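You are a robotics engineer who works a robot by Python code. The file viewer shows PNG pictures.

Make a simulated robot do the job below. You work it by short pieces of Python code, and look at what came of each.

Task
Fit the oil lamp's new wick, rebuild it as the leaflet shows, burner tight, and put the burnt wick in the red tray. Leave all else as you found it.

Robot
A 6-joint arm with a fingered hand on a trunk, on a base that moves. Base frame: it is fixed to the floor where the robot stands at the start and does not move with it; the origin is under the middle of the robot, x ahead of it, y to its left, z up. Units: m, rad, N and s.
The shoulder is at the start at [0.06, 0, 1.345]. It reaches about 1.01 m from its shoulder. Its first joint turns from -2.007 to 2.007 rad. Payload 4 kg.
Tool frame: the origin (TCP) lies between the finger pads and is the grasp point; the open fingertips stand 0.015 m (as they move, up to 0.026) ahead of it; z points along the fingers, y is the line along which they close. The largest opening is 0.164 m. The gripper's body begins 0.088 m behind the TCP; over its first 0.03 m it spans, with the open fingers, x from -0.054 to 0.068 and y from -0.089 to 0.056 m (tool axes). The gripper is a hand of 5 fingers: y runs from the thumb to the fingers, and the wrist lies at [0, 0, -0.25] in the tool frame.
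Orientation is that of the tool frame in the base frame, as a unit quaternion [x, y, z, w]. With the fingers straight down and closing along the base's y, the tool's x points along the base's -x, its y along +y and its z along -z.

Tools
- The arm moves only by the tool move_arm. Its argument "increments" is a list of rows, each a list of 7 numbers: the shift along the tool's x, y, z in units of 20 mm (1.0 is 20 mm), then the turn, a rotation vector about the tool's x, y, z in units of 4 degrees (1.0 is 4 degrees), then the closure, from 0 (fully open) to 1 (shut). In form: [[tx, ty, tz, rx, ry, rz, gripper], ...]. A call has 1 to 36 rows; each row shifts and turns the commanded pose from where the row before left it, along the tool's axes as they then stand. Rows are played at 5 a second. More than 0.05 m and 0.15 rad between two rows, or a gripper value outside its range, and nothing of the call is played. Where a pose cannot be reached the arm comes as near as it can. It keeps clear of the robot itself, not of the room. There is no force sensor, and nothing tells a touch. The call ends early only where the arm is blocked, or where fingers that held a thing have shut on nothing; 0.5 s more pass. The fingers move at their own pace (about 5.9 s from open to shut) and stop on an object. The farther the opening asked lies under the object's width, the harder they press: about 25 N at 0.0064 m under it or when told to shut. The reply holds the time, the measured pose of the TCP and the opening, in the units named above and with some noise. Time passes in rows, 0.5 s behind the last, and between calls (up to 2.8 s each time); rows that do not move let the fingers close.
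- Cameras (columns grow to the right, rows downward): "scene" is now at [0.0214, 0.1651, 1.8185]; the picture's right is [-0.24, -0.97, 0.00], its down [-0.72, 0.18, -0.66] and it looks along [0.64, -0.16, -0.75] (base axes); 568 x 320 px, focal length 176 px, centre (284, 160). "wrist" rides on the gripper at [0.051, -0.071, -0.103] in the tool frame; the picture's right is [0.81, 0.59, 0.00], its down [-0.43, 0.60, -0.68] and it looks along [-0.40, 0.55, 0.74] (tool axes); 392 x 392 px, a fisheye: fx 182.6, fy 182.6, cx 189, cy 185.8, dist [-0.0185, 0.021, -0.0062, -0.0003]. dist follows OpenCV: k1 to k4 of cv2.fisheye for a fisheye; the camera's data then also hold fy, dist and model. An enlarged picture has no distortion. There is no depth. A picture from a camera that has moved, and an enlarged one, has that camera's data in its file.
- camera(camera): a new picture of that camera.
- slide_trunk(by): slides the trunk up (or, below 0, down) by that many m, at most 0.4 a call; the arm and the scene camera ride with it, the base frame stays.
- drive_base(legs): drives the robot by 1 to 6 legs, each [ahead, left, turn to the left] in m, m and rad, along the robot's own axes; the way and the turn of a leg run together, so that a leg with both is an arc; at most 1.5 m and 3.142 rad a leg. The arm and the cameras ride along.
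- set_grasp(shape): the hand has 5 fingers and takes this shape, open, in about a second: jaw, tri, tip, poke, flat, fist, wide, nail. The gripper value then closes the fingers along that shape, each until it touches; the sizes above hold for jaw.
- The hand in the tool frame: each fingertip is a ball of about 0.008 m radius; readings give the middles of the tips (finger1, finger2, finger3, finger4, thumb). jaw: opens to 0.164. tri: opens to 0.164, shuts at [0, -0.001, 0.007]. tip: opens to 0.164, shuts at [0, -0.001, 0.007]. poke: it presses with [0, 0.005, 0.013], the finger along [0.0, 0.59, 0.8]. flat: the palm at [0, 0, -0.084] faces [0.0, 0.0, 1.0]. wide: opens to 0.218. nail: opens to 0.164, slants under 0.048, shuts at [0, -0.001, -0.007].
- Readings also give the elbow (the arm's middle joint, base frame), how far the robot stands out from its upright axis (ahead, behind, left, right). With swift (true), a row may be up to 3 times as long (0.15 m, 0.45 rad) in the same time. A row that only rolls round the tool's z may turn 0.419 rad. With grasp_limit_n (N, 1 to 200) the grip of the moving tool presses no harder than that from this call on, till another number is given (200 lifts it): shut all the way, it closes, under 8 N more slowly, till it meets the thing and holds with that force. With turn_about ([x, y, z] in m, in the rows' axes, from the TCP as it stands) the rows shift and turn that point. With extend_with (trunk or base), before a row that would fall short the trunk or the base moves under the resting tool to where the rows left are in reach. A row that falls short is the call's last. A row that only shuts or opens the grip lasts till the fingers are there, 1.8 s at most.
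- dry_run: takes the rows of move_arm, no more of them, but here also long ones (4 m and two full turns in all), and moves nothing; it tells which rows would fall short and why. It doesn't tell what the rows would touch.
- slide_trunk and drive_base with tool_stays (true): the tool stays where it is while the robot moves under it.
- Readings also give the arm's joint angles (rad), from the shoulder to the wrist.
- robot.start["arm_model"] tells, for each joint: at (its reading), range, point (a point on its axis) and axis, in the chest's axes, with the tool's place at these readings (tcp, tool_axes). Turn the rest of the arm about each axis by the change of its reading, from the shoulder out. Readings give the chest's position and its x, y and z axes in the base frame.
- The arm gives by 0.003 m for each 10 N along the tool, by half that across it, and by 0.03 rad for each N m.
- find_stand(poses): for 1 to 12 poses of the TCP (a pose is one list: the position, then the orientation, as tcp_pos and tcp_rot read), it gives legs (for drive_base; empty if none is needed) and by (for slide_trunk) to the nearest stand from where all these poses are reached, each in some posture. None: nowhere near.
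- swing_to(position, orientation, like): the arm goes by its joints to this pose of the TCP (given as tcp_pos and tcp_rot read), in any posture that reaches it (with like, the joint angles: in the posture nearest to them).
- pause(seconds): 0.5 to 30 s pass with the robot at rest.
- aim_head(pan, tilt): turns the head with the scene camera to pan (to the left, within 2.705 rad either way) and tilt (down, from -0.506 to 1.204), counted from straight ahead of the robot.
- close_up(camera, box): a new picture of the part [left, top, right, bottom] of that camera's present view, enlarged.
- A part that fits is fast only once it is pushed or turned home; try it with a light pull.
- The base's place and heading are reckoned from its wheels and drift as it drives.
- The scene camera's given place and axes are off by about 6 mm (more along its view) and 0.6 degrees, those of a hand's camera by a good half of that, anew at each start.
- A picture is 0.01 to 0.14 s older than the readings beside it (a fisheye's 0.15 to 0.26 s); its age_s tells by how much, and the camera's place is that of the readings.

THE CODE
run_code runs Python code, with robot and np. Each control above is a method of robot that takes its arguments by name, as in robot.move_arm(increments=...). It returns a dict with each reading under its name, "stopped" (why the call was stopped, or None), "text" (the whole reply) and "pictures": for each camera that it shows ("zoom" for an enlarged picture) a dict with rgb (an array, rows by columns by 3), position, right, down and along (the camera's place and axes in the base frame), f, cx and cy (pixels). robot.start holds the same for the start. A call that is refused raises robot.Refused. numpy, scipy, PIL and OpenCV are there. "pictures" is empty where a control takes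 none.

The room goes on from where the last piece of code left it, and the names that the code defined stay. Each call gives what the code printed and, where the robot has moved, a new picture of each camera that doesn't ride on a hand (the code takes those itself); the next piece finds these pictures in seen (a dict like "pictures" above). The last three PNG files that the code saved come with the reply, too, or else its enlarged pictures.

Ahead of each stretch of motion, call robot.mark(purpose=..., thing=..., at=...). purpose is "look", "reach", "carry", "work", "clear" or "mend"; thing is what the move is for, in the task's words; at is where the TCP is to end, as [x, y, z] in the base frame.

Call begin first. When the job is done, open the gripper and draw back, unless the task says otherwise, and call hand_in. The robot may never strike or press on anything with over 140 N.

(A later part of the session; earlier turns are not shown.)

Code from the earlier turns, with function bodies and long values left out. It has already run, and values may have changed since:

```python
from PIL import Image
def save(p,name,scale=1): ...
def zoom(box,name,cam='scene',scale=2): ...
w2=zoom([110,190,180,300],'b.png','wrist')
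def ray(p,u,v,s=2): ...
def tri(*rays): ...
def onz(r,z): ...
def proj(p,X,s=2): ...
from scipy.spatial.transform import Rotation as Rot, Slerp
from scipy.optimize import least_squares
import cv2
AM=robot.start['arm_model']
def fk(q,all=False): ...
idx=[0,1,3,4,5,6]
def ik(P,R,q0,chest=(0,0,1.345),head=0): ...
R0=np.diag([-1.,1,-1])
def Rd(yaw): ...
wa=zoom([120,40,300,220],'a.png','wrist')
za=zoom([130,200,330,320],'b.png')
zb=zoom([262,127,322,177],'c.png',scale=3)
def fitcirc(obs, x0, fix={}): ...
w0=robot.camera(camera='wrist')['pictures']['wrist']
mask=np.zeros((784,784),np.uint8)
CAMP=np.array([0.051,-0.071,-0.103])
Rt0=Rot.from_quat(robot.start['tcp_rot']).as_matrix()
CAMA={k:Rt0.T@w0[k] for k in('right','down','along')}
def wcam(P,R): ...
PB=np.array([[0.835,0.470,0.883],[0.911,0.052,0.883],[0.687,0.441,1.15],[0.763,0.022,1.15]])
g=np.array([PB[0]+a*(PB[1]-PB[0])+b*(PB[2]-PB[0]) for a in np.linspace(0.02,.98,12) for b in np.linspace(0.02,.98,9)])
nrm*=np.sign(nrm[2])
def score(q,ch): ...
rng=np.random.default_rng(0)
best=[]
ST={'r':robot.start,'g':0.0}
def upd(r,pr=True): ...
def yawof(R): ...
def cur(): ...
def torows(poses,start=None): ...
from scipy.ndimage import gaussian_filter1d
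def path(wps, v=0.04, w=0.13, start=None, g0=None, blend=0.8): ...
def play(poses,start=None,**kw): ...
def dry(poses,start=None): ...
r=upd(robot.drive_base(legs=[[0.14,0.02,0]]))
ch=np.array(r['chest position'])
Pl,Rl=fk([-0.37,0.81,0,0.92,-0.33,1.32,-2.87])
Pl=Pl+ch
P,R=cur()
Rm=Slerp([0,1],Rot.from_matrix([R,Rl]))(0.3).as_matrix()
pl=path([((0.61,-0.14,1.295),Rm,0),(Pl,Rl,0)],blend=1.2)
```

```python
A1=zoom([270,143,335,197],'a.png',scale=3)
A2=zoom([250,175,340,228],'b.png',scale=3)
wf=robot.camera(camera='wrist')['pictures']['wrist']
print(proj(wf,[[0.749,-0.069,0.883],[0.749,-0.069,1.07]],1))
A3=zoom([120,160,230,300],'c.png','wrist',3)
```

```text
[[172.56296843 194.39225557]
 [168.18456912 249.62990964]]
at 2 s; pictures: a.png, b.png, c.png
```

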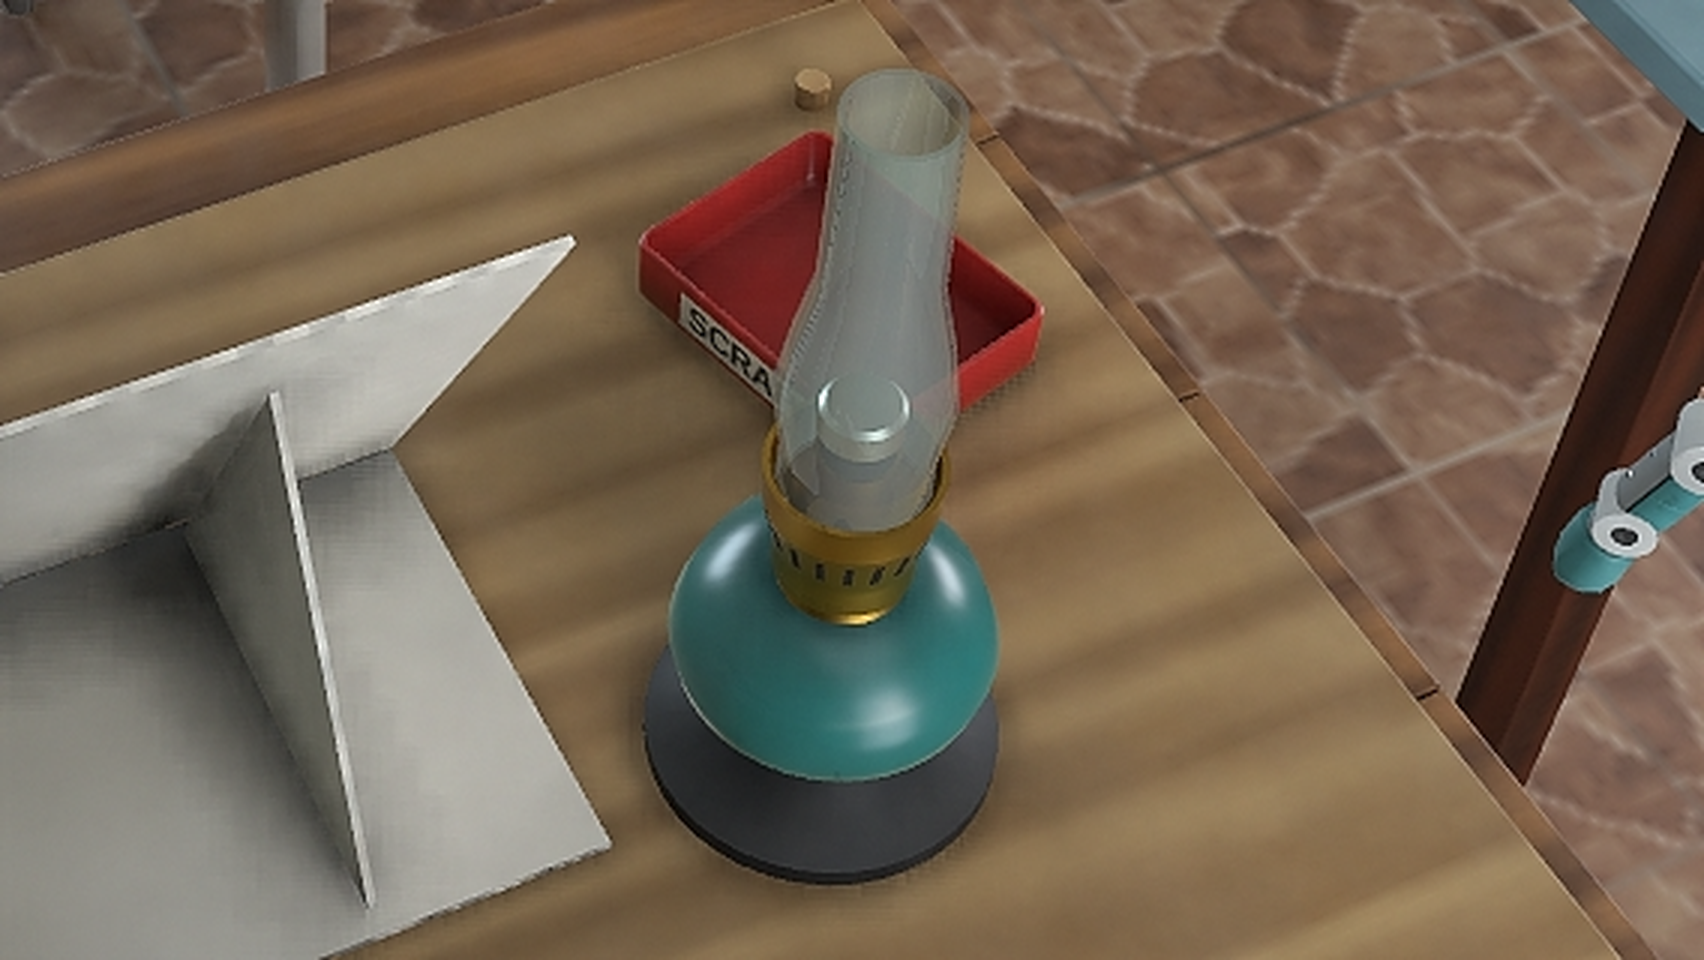

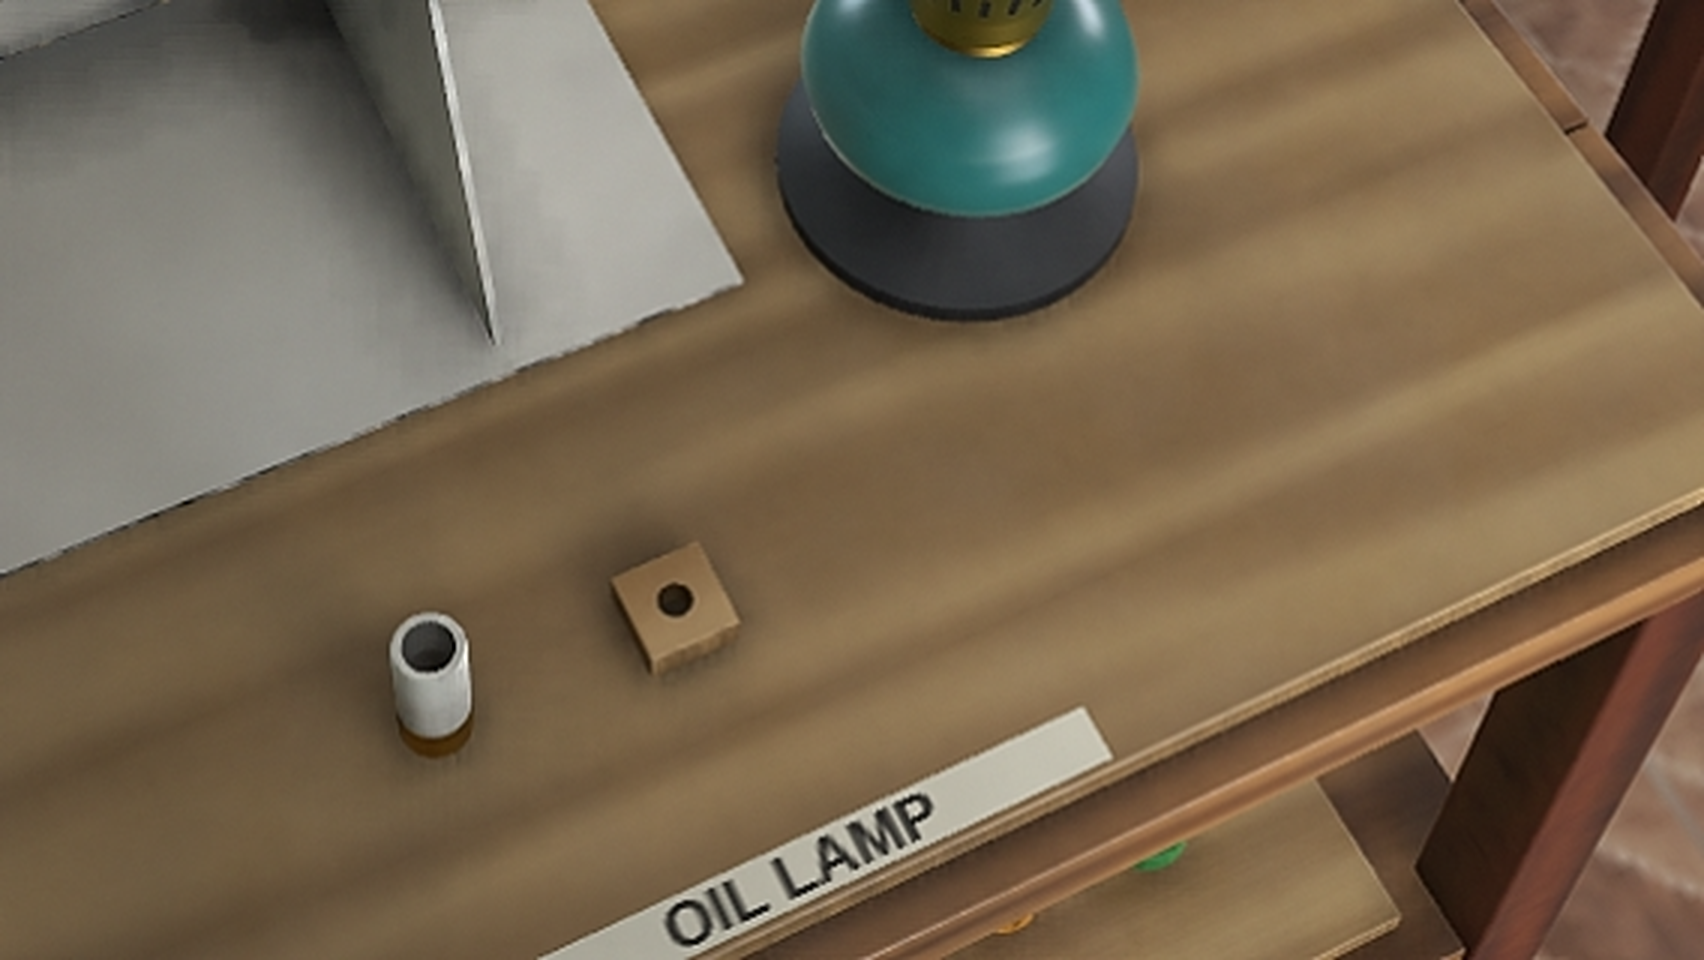

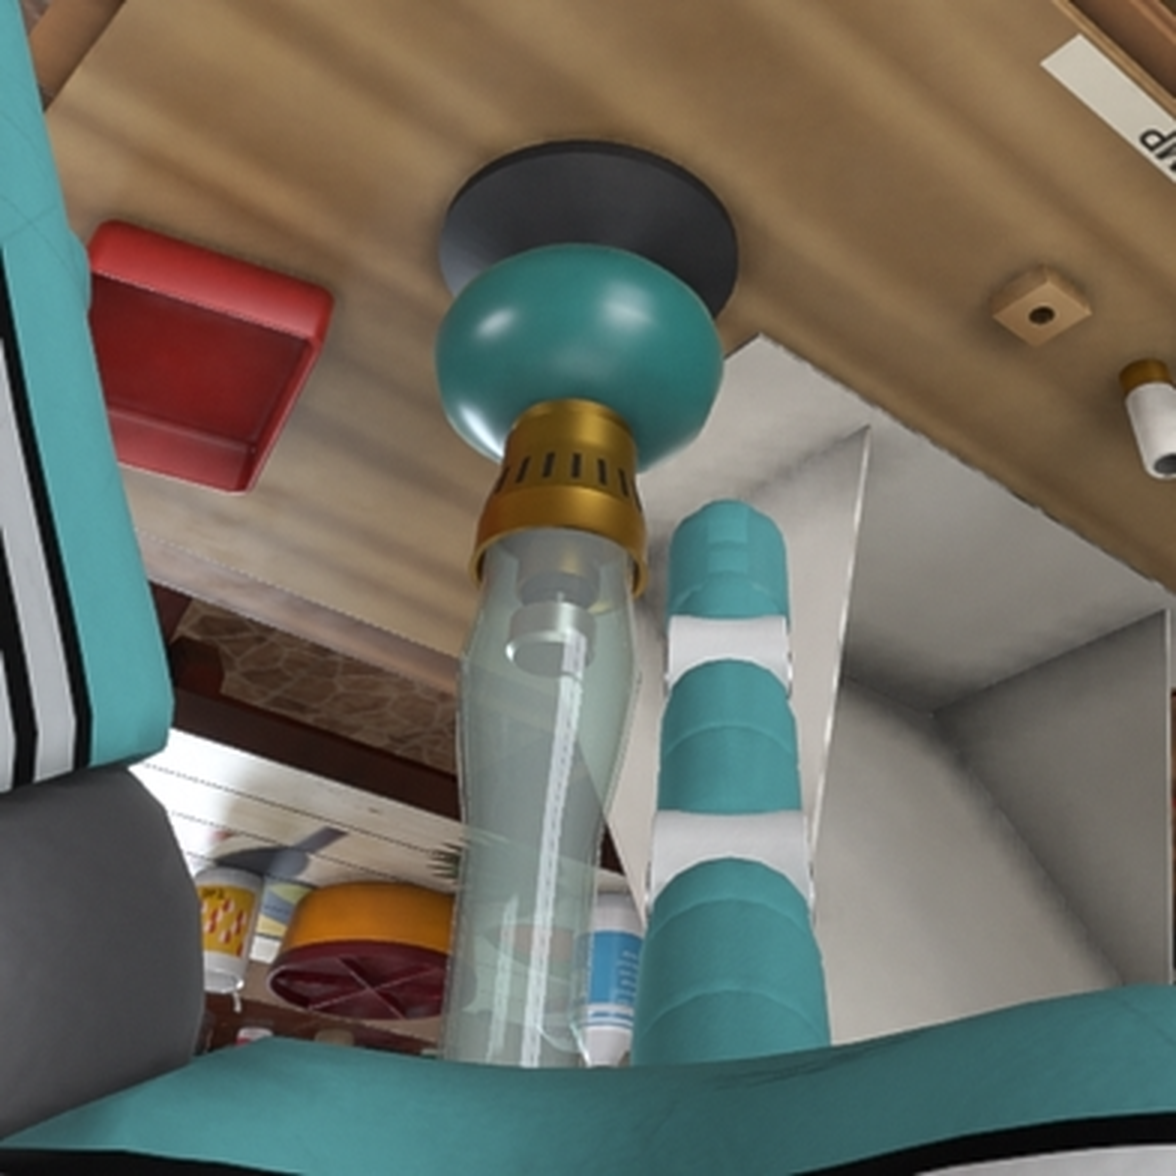

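```python
A4=zoom([135,205,205,275],'x.png','wrist',3)
robot.mark(purpose='look',thing='leaflet',at=[float(v) for v in Pl.round(3)])
r=play(pl)
wf=robot.camera(camera='wrist')['pictures']['wrist'];save(wf,'a.png',2)
uv=proj(wf,g,1);print(uv.min(0),uv.max(0))
b=[int(v) for v in np.r_[uv.min(0)-8,uv.max(0)+8]]
L1=zoom(b,'b.png','wrist',3)
```

```text
t 7.3 stopped None tcp [0.8919, 0.2065, 1.3018] w 0.164 q [-0.372, 0.791, 0.0, 0.941, -0.33, 1.319, -2.862]
 z [ 0.203 -0.261 -0.944] yaw 100.6
 err mm [-2.1 -0.3  2.2] deg [-0.15  0.18 -0.35]
[111.56755941  96.99016764] [287.32836189 267.88597243]
at 7 s; pictures: scene, x.png, a.png, b.png
```

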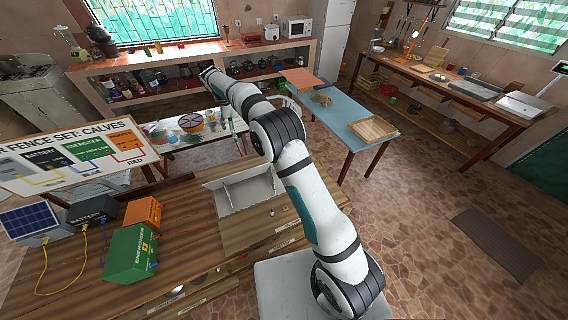

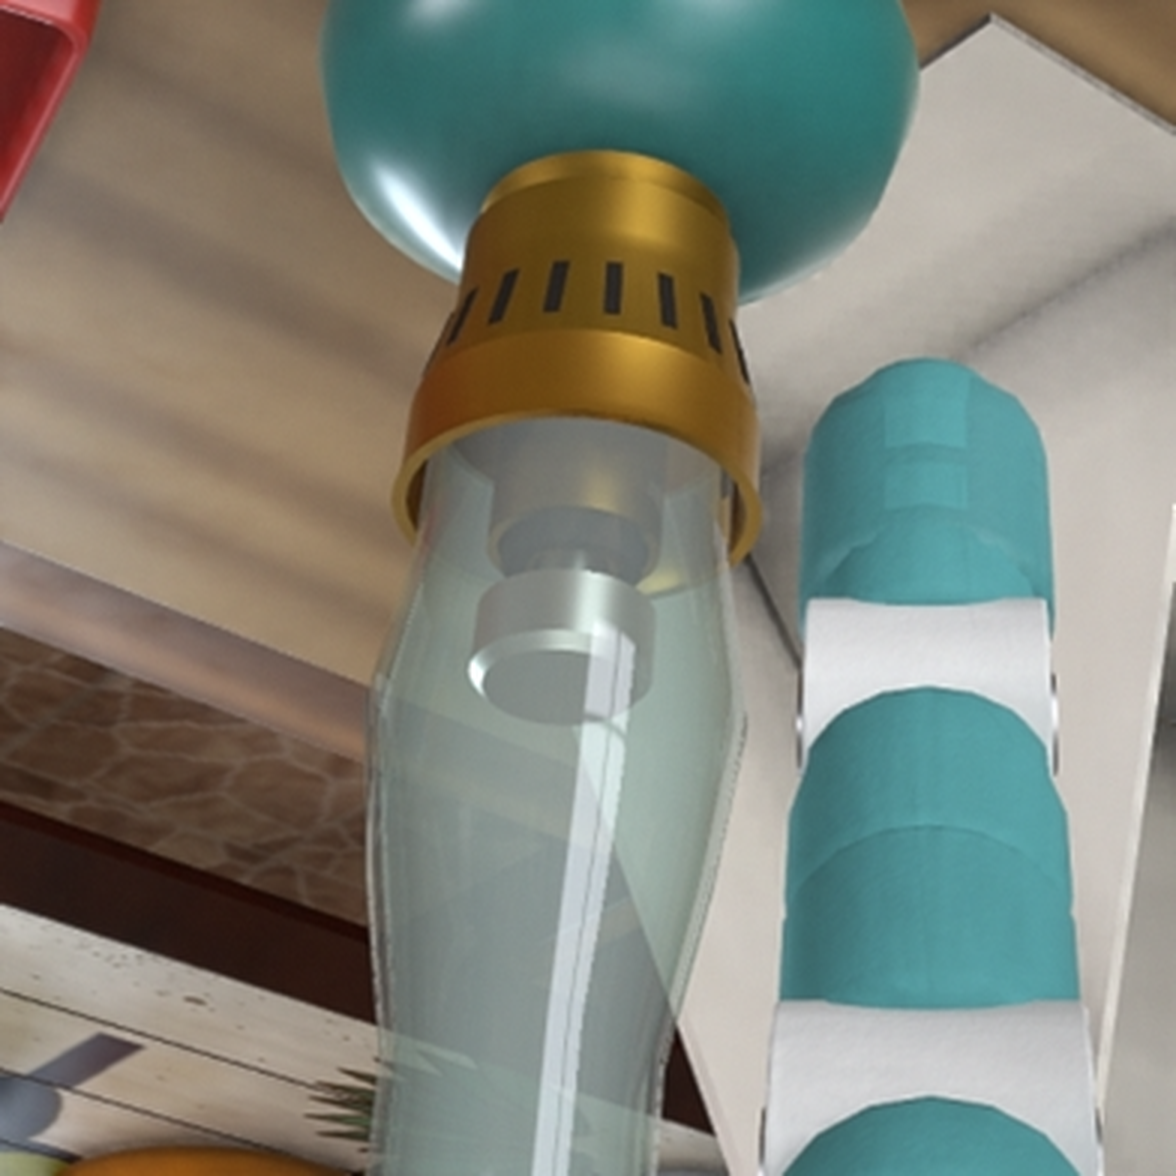

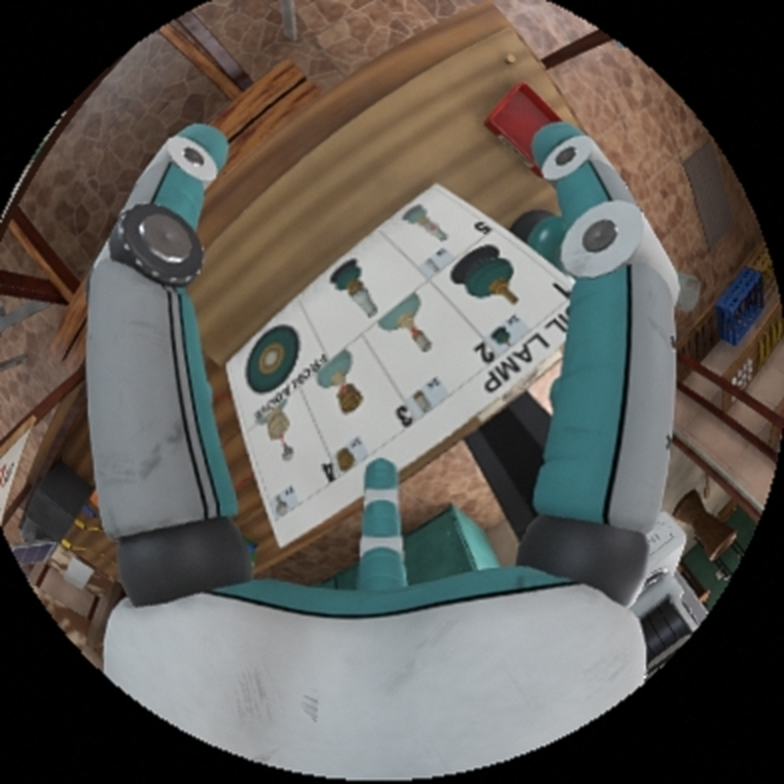

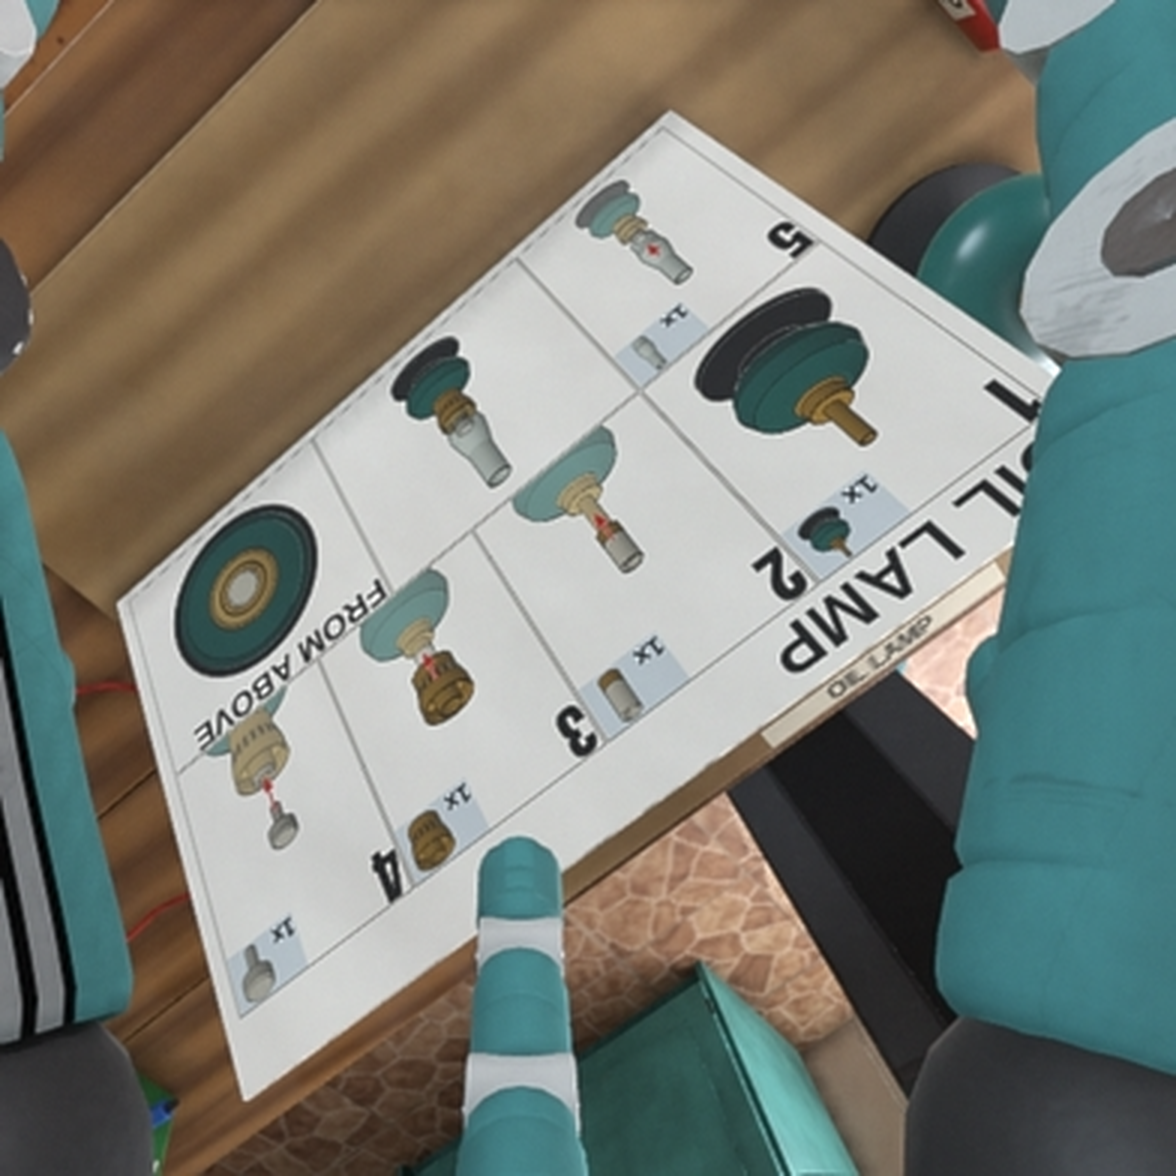

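```python
import os
src=np.float32([[1150,432],[244,1102],[117,604],[670,110]])
# intersect edges for the hidden corner
def inter(a,b,c,d):
    l=np.cross(np.r_[a,1],np.r_[b,1]);m=np.cross(np.r_[c,1],np.r_[d,1]);x=np.cross(l,m);return x[:2]/x[2]
src[0]=inter((670,110),(1056,374),(244,1102),(1012,543));print(src)
W,H=1700,1230
Hm=cv2.getPerspectiveTransform(np.float32([[0,0],[W,0],[W,H],[0,H]]),src)
yy,xx=np.mgrid[0:H,0:W];pp=cv2.perspectiveTransform(np.stack([xx,yy],-1).astype(np.float32),Hm)
xn=(pp[...,0]/3-L1['cx'])/L1['f'];yn=(pp[...,1]/3-L1['cy'])/L1['f']
out=np.zeros((H,W,3),np.uint8)
for x0 in range(105,290,46):
    for y0 in range(88,275,46):
        p=robot.close_up(camera='wrist',box=[x0,y0,x0+54,y0+54])['pictures']['zoom']
        u=(xn*p['f']+p['cx']).astype(np.float32);v=(yn*p['f']+p['cy']).astype(np.float32)
        m=(u>1)&(u<390)&(v>1)&(v<390);out[m]=cv2.remap(p['rgb'].astype(np.uint8),u,v,cv2.INTER_CUBIC)[m]
Image.fromarray(out).save('a.png')
L2=zoom([230,10,310,90],'b.png','wrist',2)
print('top corner',tri(ray(L1,*src[0],3),ray(A1,572,237,3)),'bottom',tri(ray(L1,670,110,3),ray(A1,393,447,3)))
```

```text
[[1153.0206   440.35608]
 [ 244.      1102.     ]
 [ 117.       604.     ]
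 [ 670.       110.     ]]
top corner (array([0.7612, 0.0142, 1.156 ]), [0.0091, 0.0091]) bottom (array([0.911 , 0.0421, 0.8859]), [0.0088, 0.0088])
at 7 s; pictures: a.png, b.png
```

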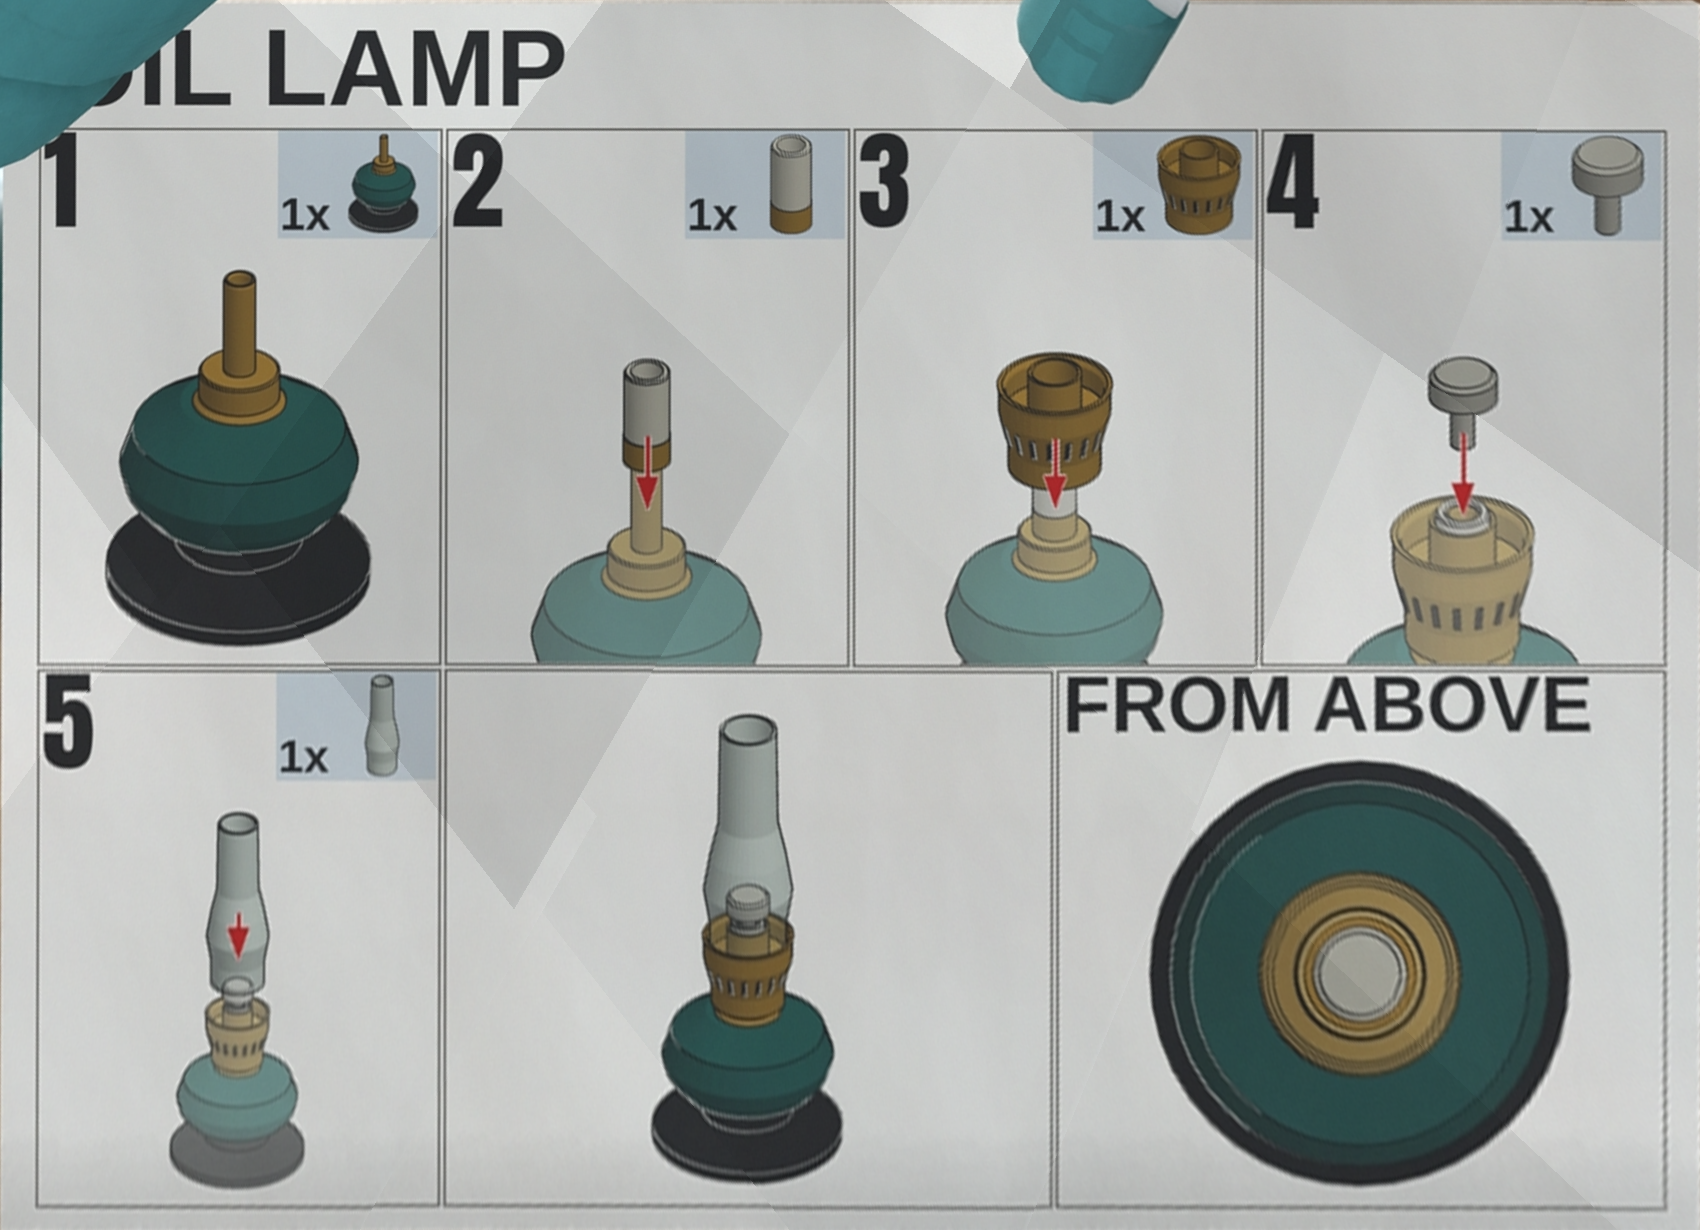

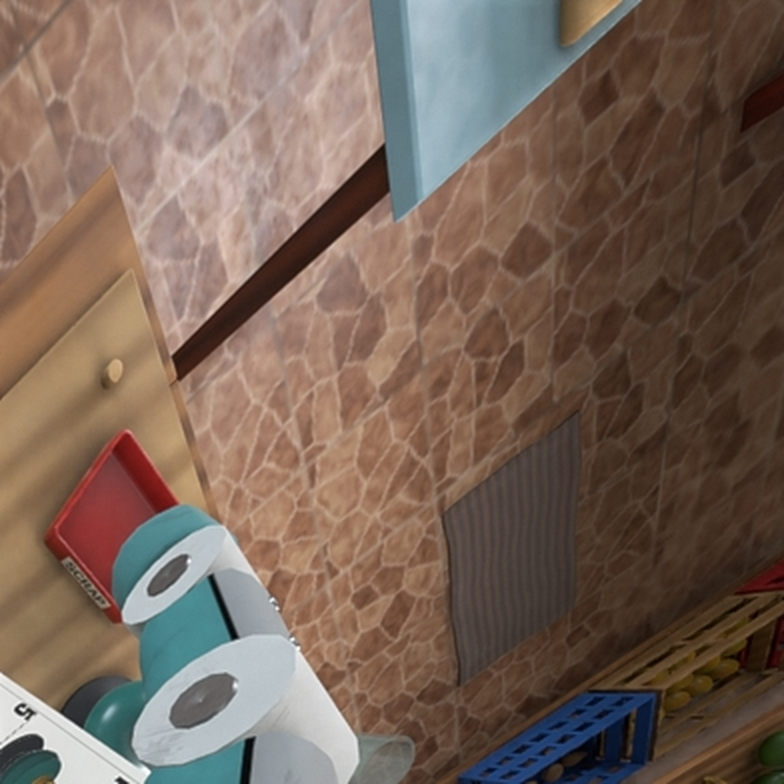

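```python
LOG=[]
def go(wps,v=0.04,w=0.13,blend=0.8,**kw):
    ps=path(wps,v=v,w=w,start=ST['cmd'],blend=blend);r=play(ps,start=ST['cmd'],**kw)
    LOG.append((ST['cmd'],cur(),r['joint angles'],r['chest position']));return r
def wz(X,half,name=None,cam='wrist',scale=3):
    f=robot.camera(camera=cam)['pictures'][cam];u,v=proj(f,np.array(X,float),1)[0]
    a=half*(1.775 if cam=='scene' else 1);Hh,Ww=f['rgb'].shape[:2]
    b=[int(max(0,u-a)),int(max(0,v-half)),int(min(Ww,u+a)),int(min(Hh,v+half))]
    p=robot.close_up(camera=cam,box=b)['pictures']['zoom']
    if name: save(p,name,scale)
    p['tcp']=cur();p['cmd']=ST['cmd']
    return p
RD2=cur()
robot.mark(purpose='reach',thing='chimney',at=[0.749,-0.069,1.17])
Rm=Slerp([0,1],Rot.from_matrix([Rl,Rd(30)]))(0.8).as_matrix()
r=go([((0.765,-0.04,1.275),Rm,0.35),((0.749,-0.069,1.235),Rd(30),0.42)],blend=1.0)
print(r['fingertips'],r['chest position'])
wf=robot.camera(camera='wrist')['pictures']['wrist'];save(wf,'a.png',2)
B1=wz((0.749,-0.069,1.13),60,'b.png')
B2=wz((0.749,-0.069,1.15),35,'c.png','scene')
```

```text
t 11.8 stopped None tcp [0.7472, -0.0678, 1.2369] w 0.0945 q [0.162, 0.422, 0.0, 1.66, -0.002, 1.061, -2.257]
 z [-0.001 -0.002 -1.   ] yaw 30.0
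 err mm [-1.8  1.2  1.9] deg [-0.14  0.08  0.02]
[[0.052, -0.0169, 0.0066], [0.033, 0.0451, 0.0073], [-0.0331, 0.0448, 0.0065], [-0.0526, -0.0156, 0.0067], [-0.0006, -0.0551, 0.0075]] [0.1439, 0.0232, 1.3448]
at 12 s; pictures: scene, a.png, b.png, c.png
```

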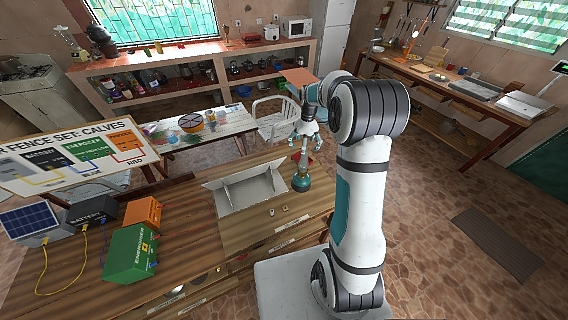

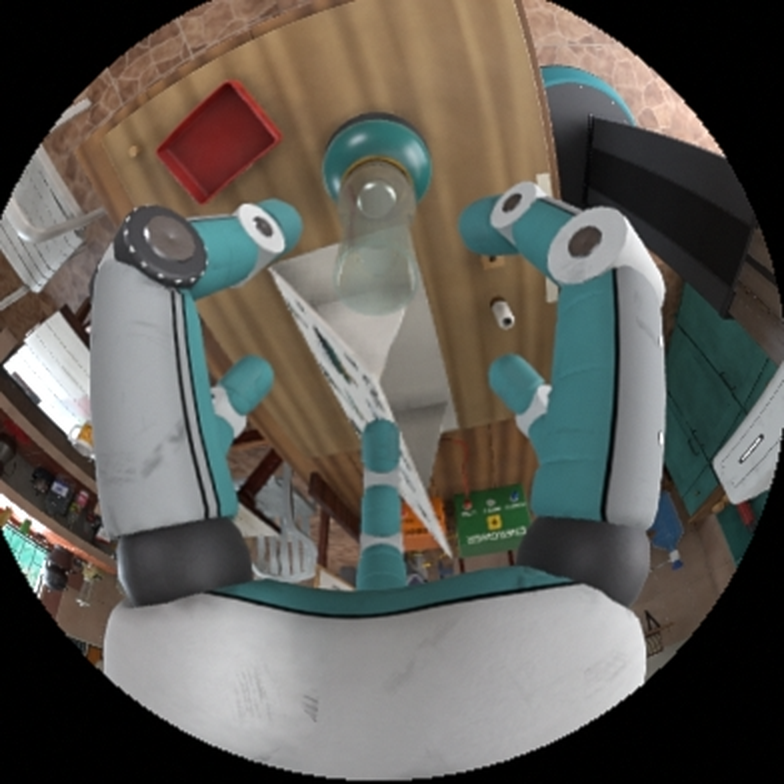

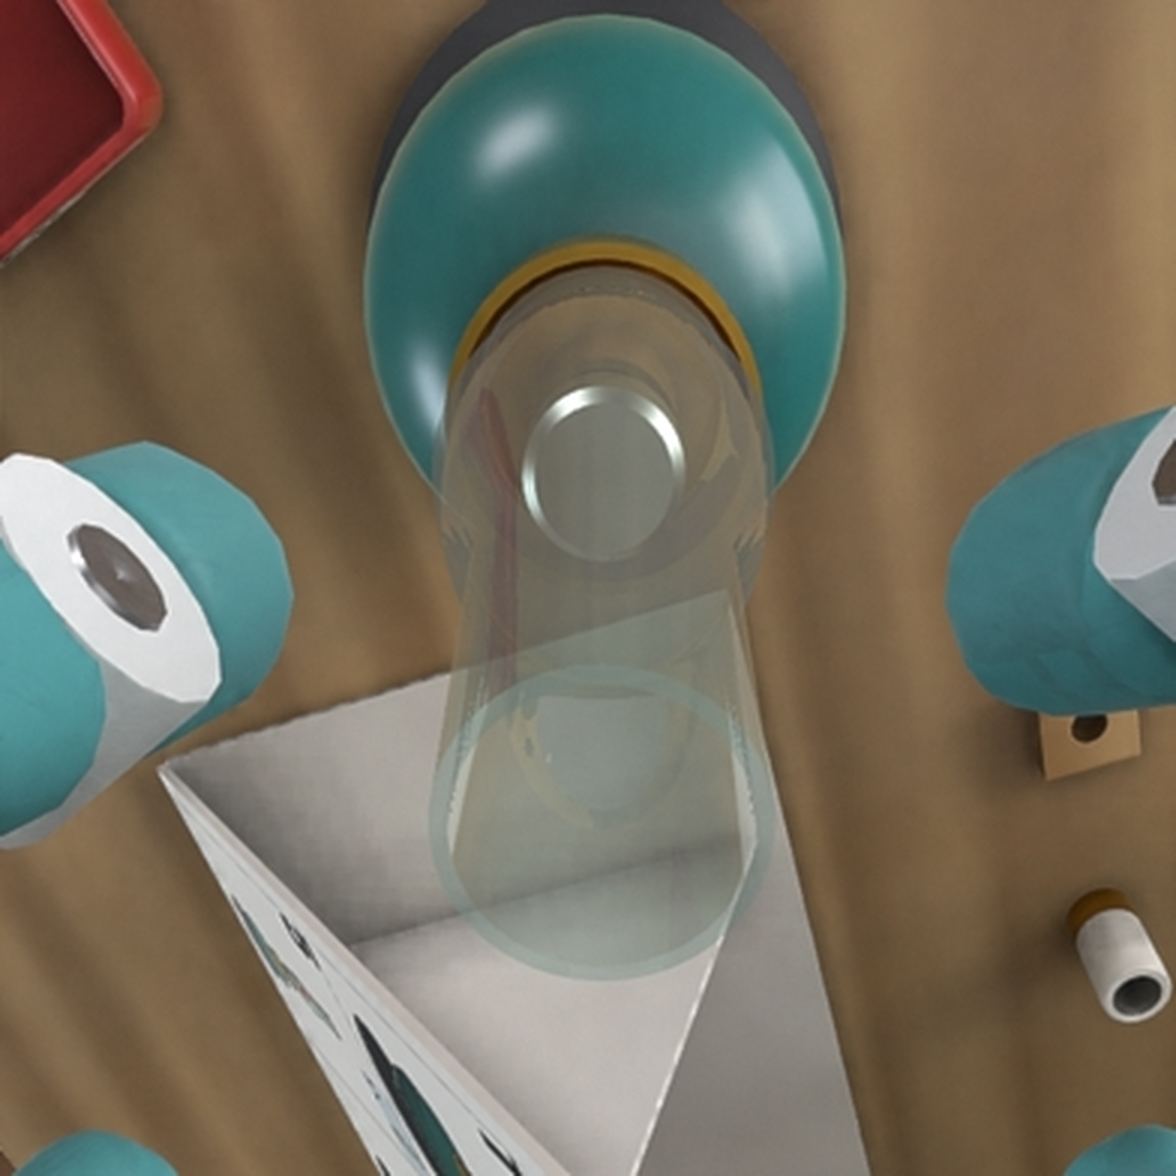

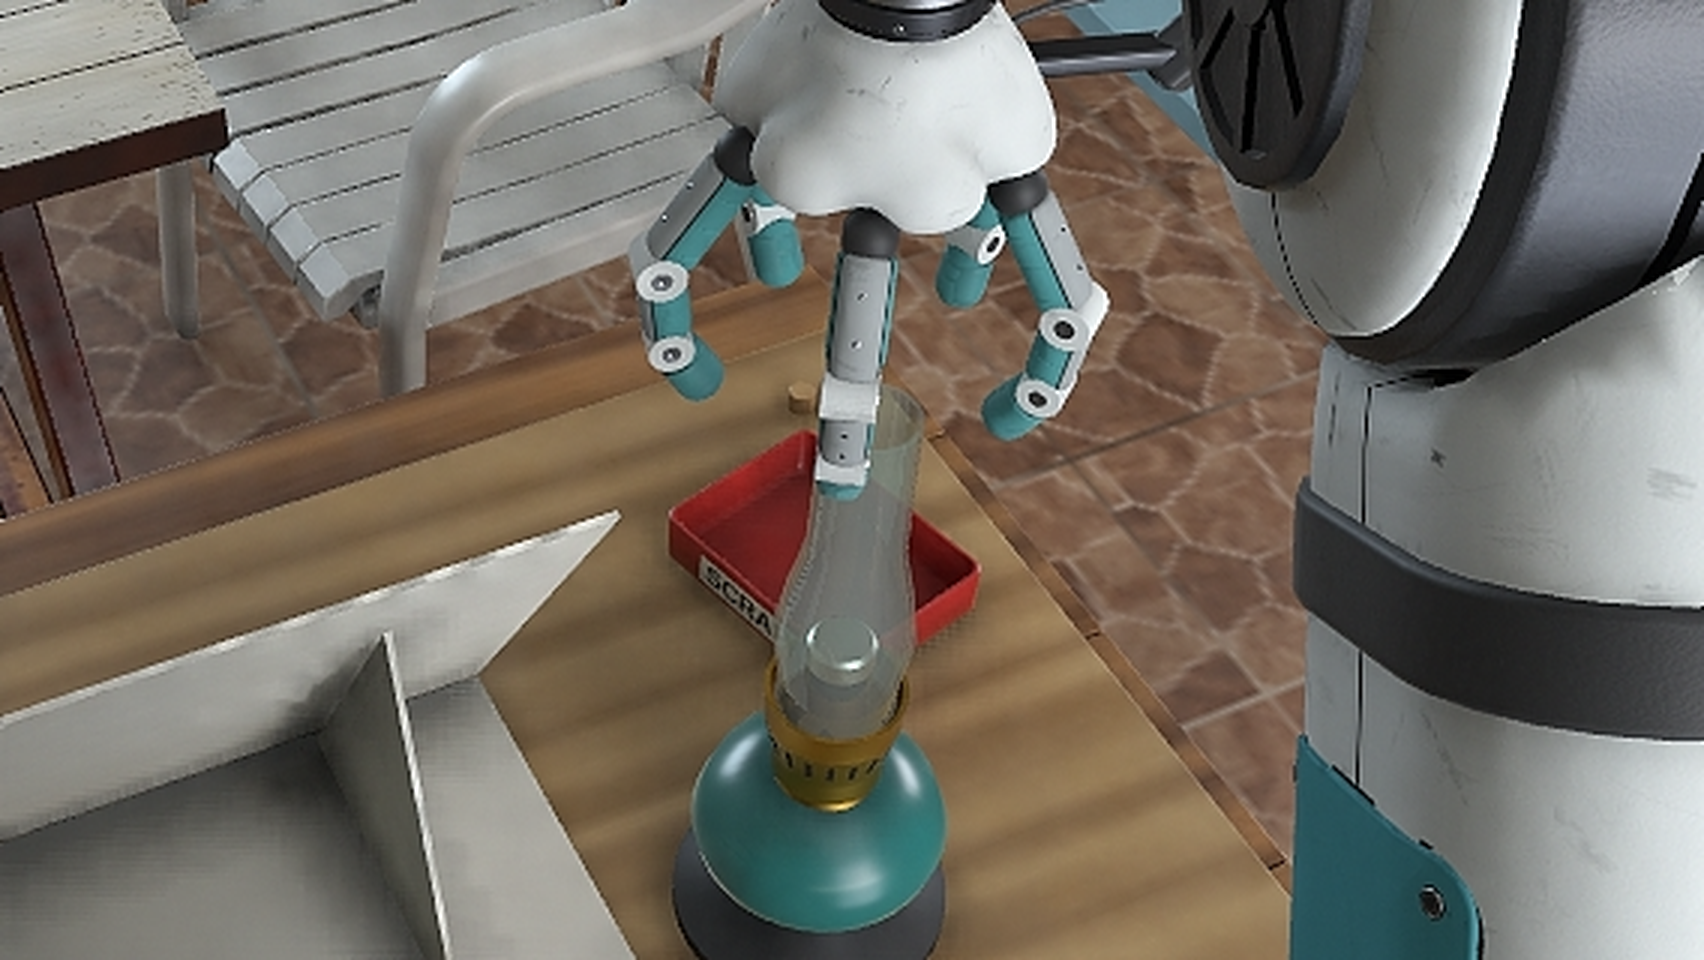

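```python
B3=zoom([45,30,150,110],'a.png','wrist',3)
B4=zoom([215,80,295,175],'b.png','wrist',3)
B5=zoom([120,110,260,290],'c.png','wrist',3)
RD3=cur()
```

```text
at 12 s; pictures: a.png, b.png, c.png
```

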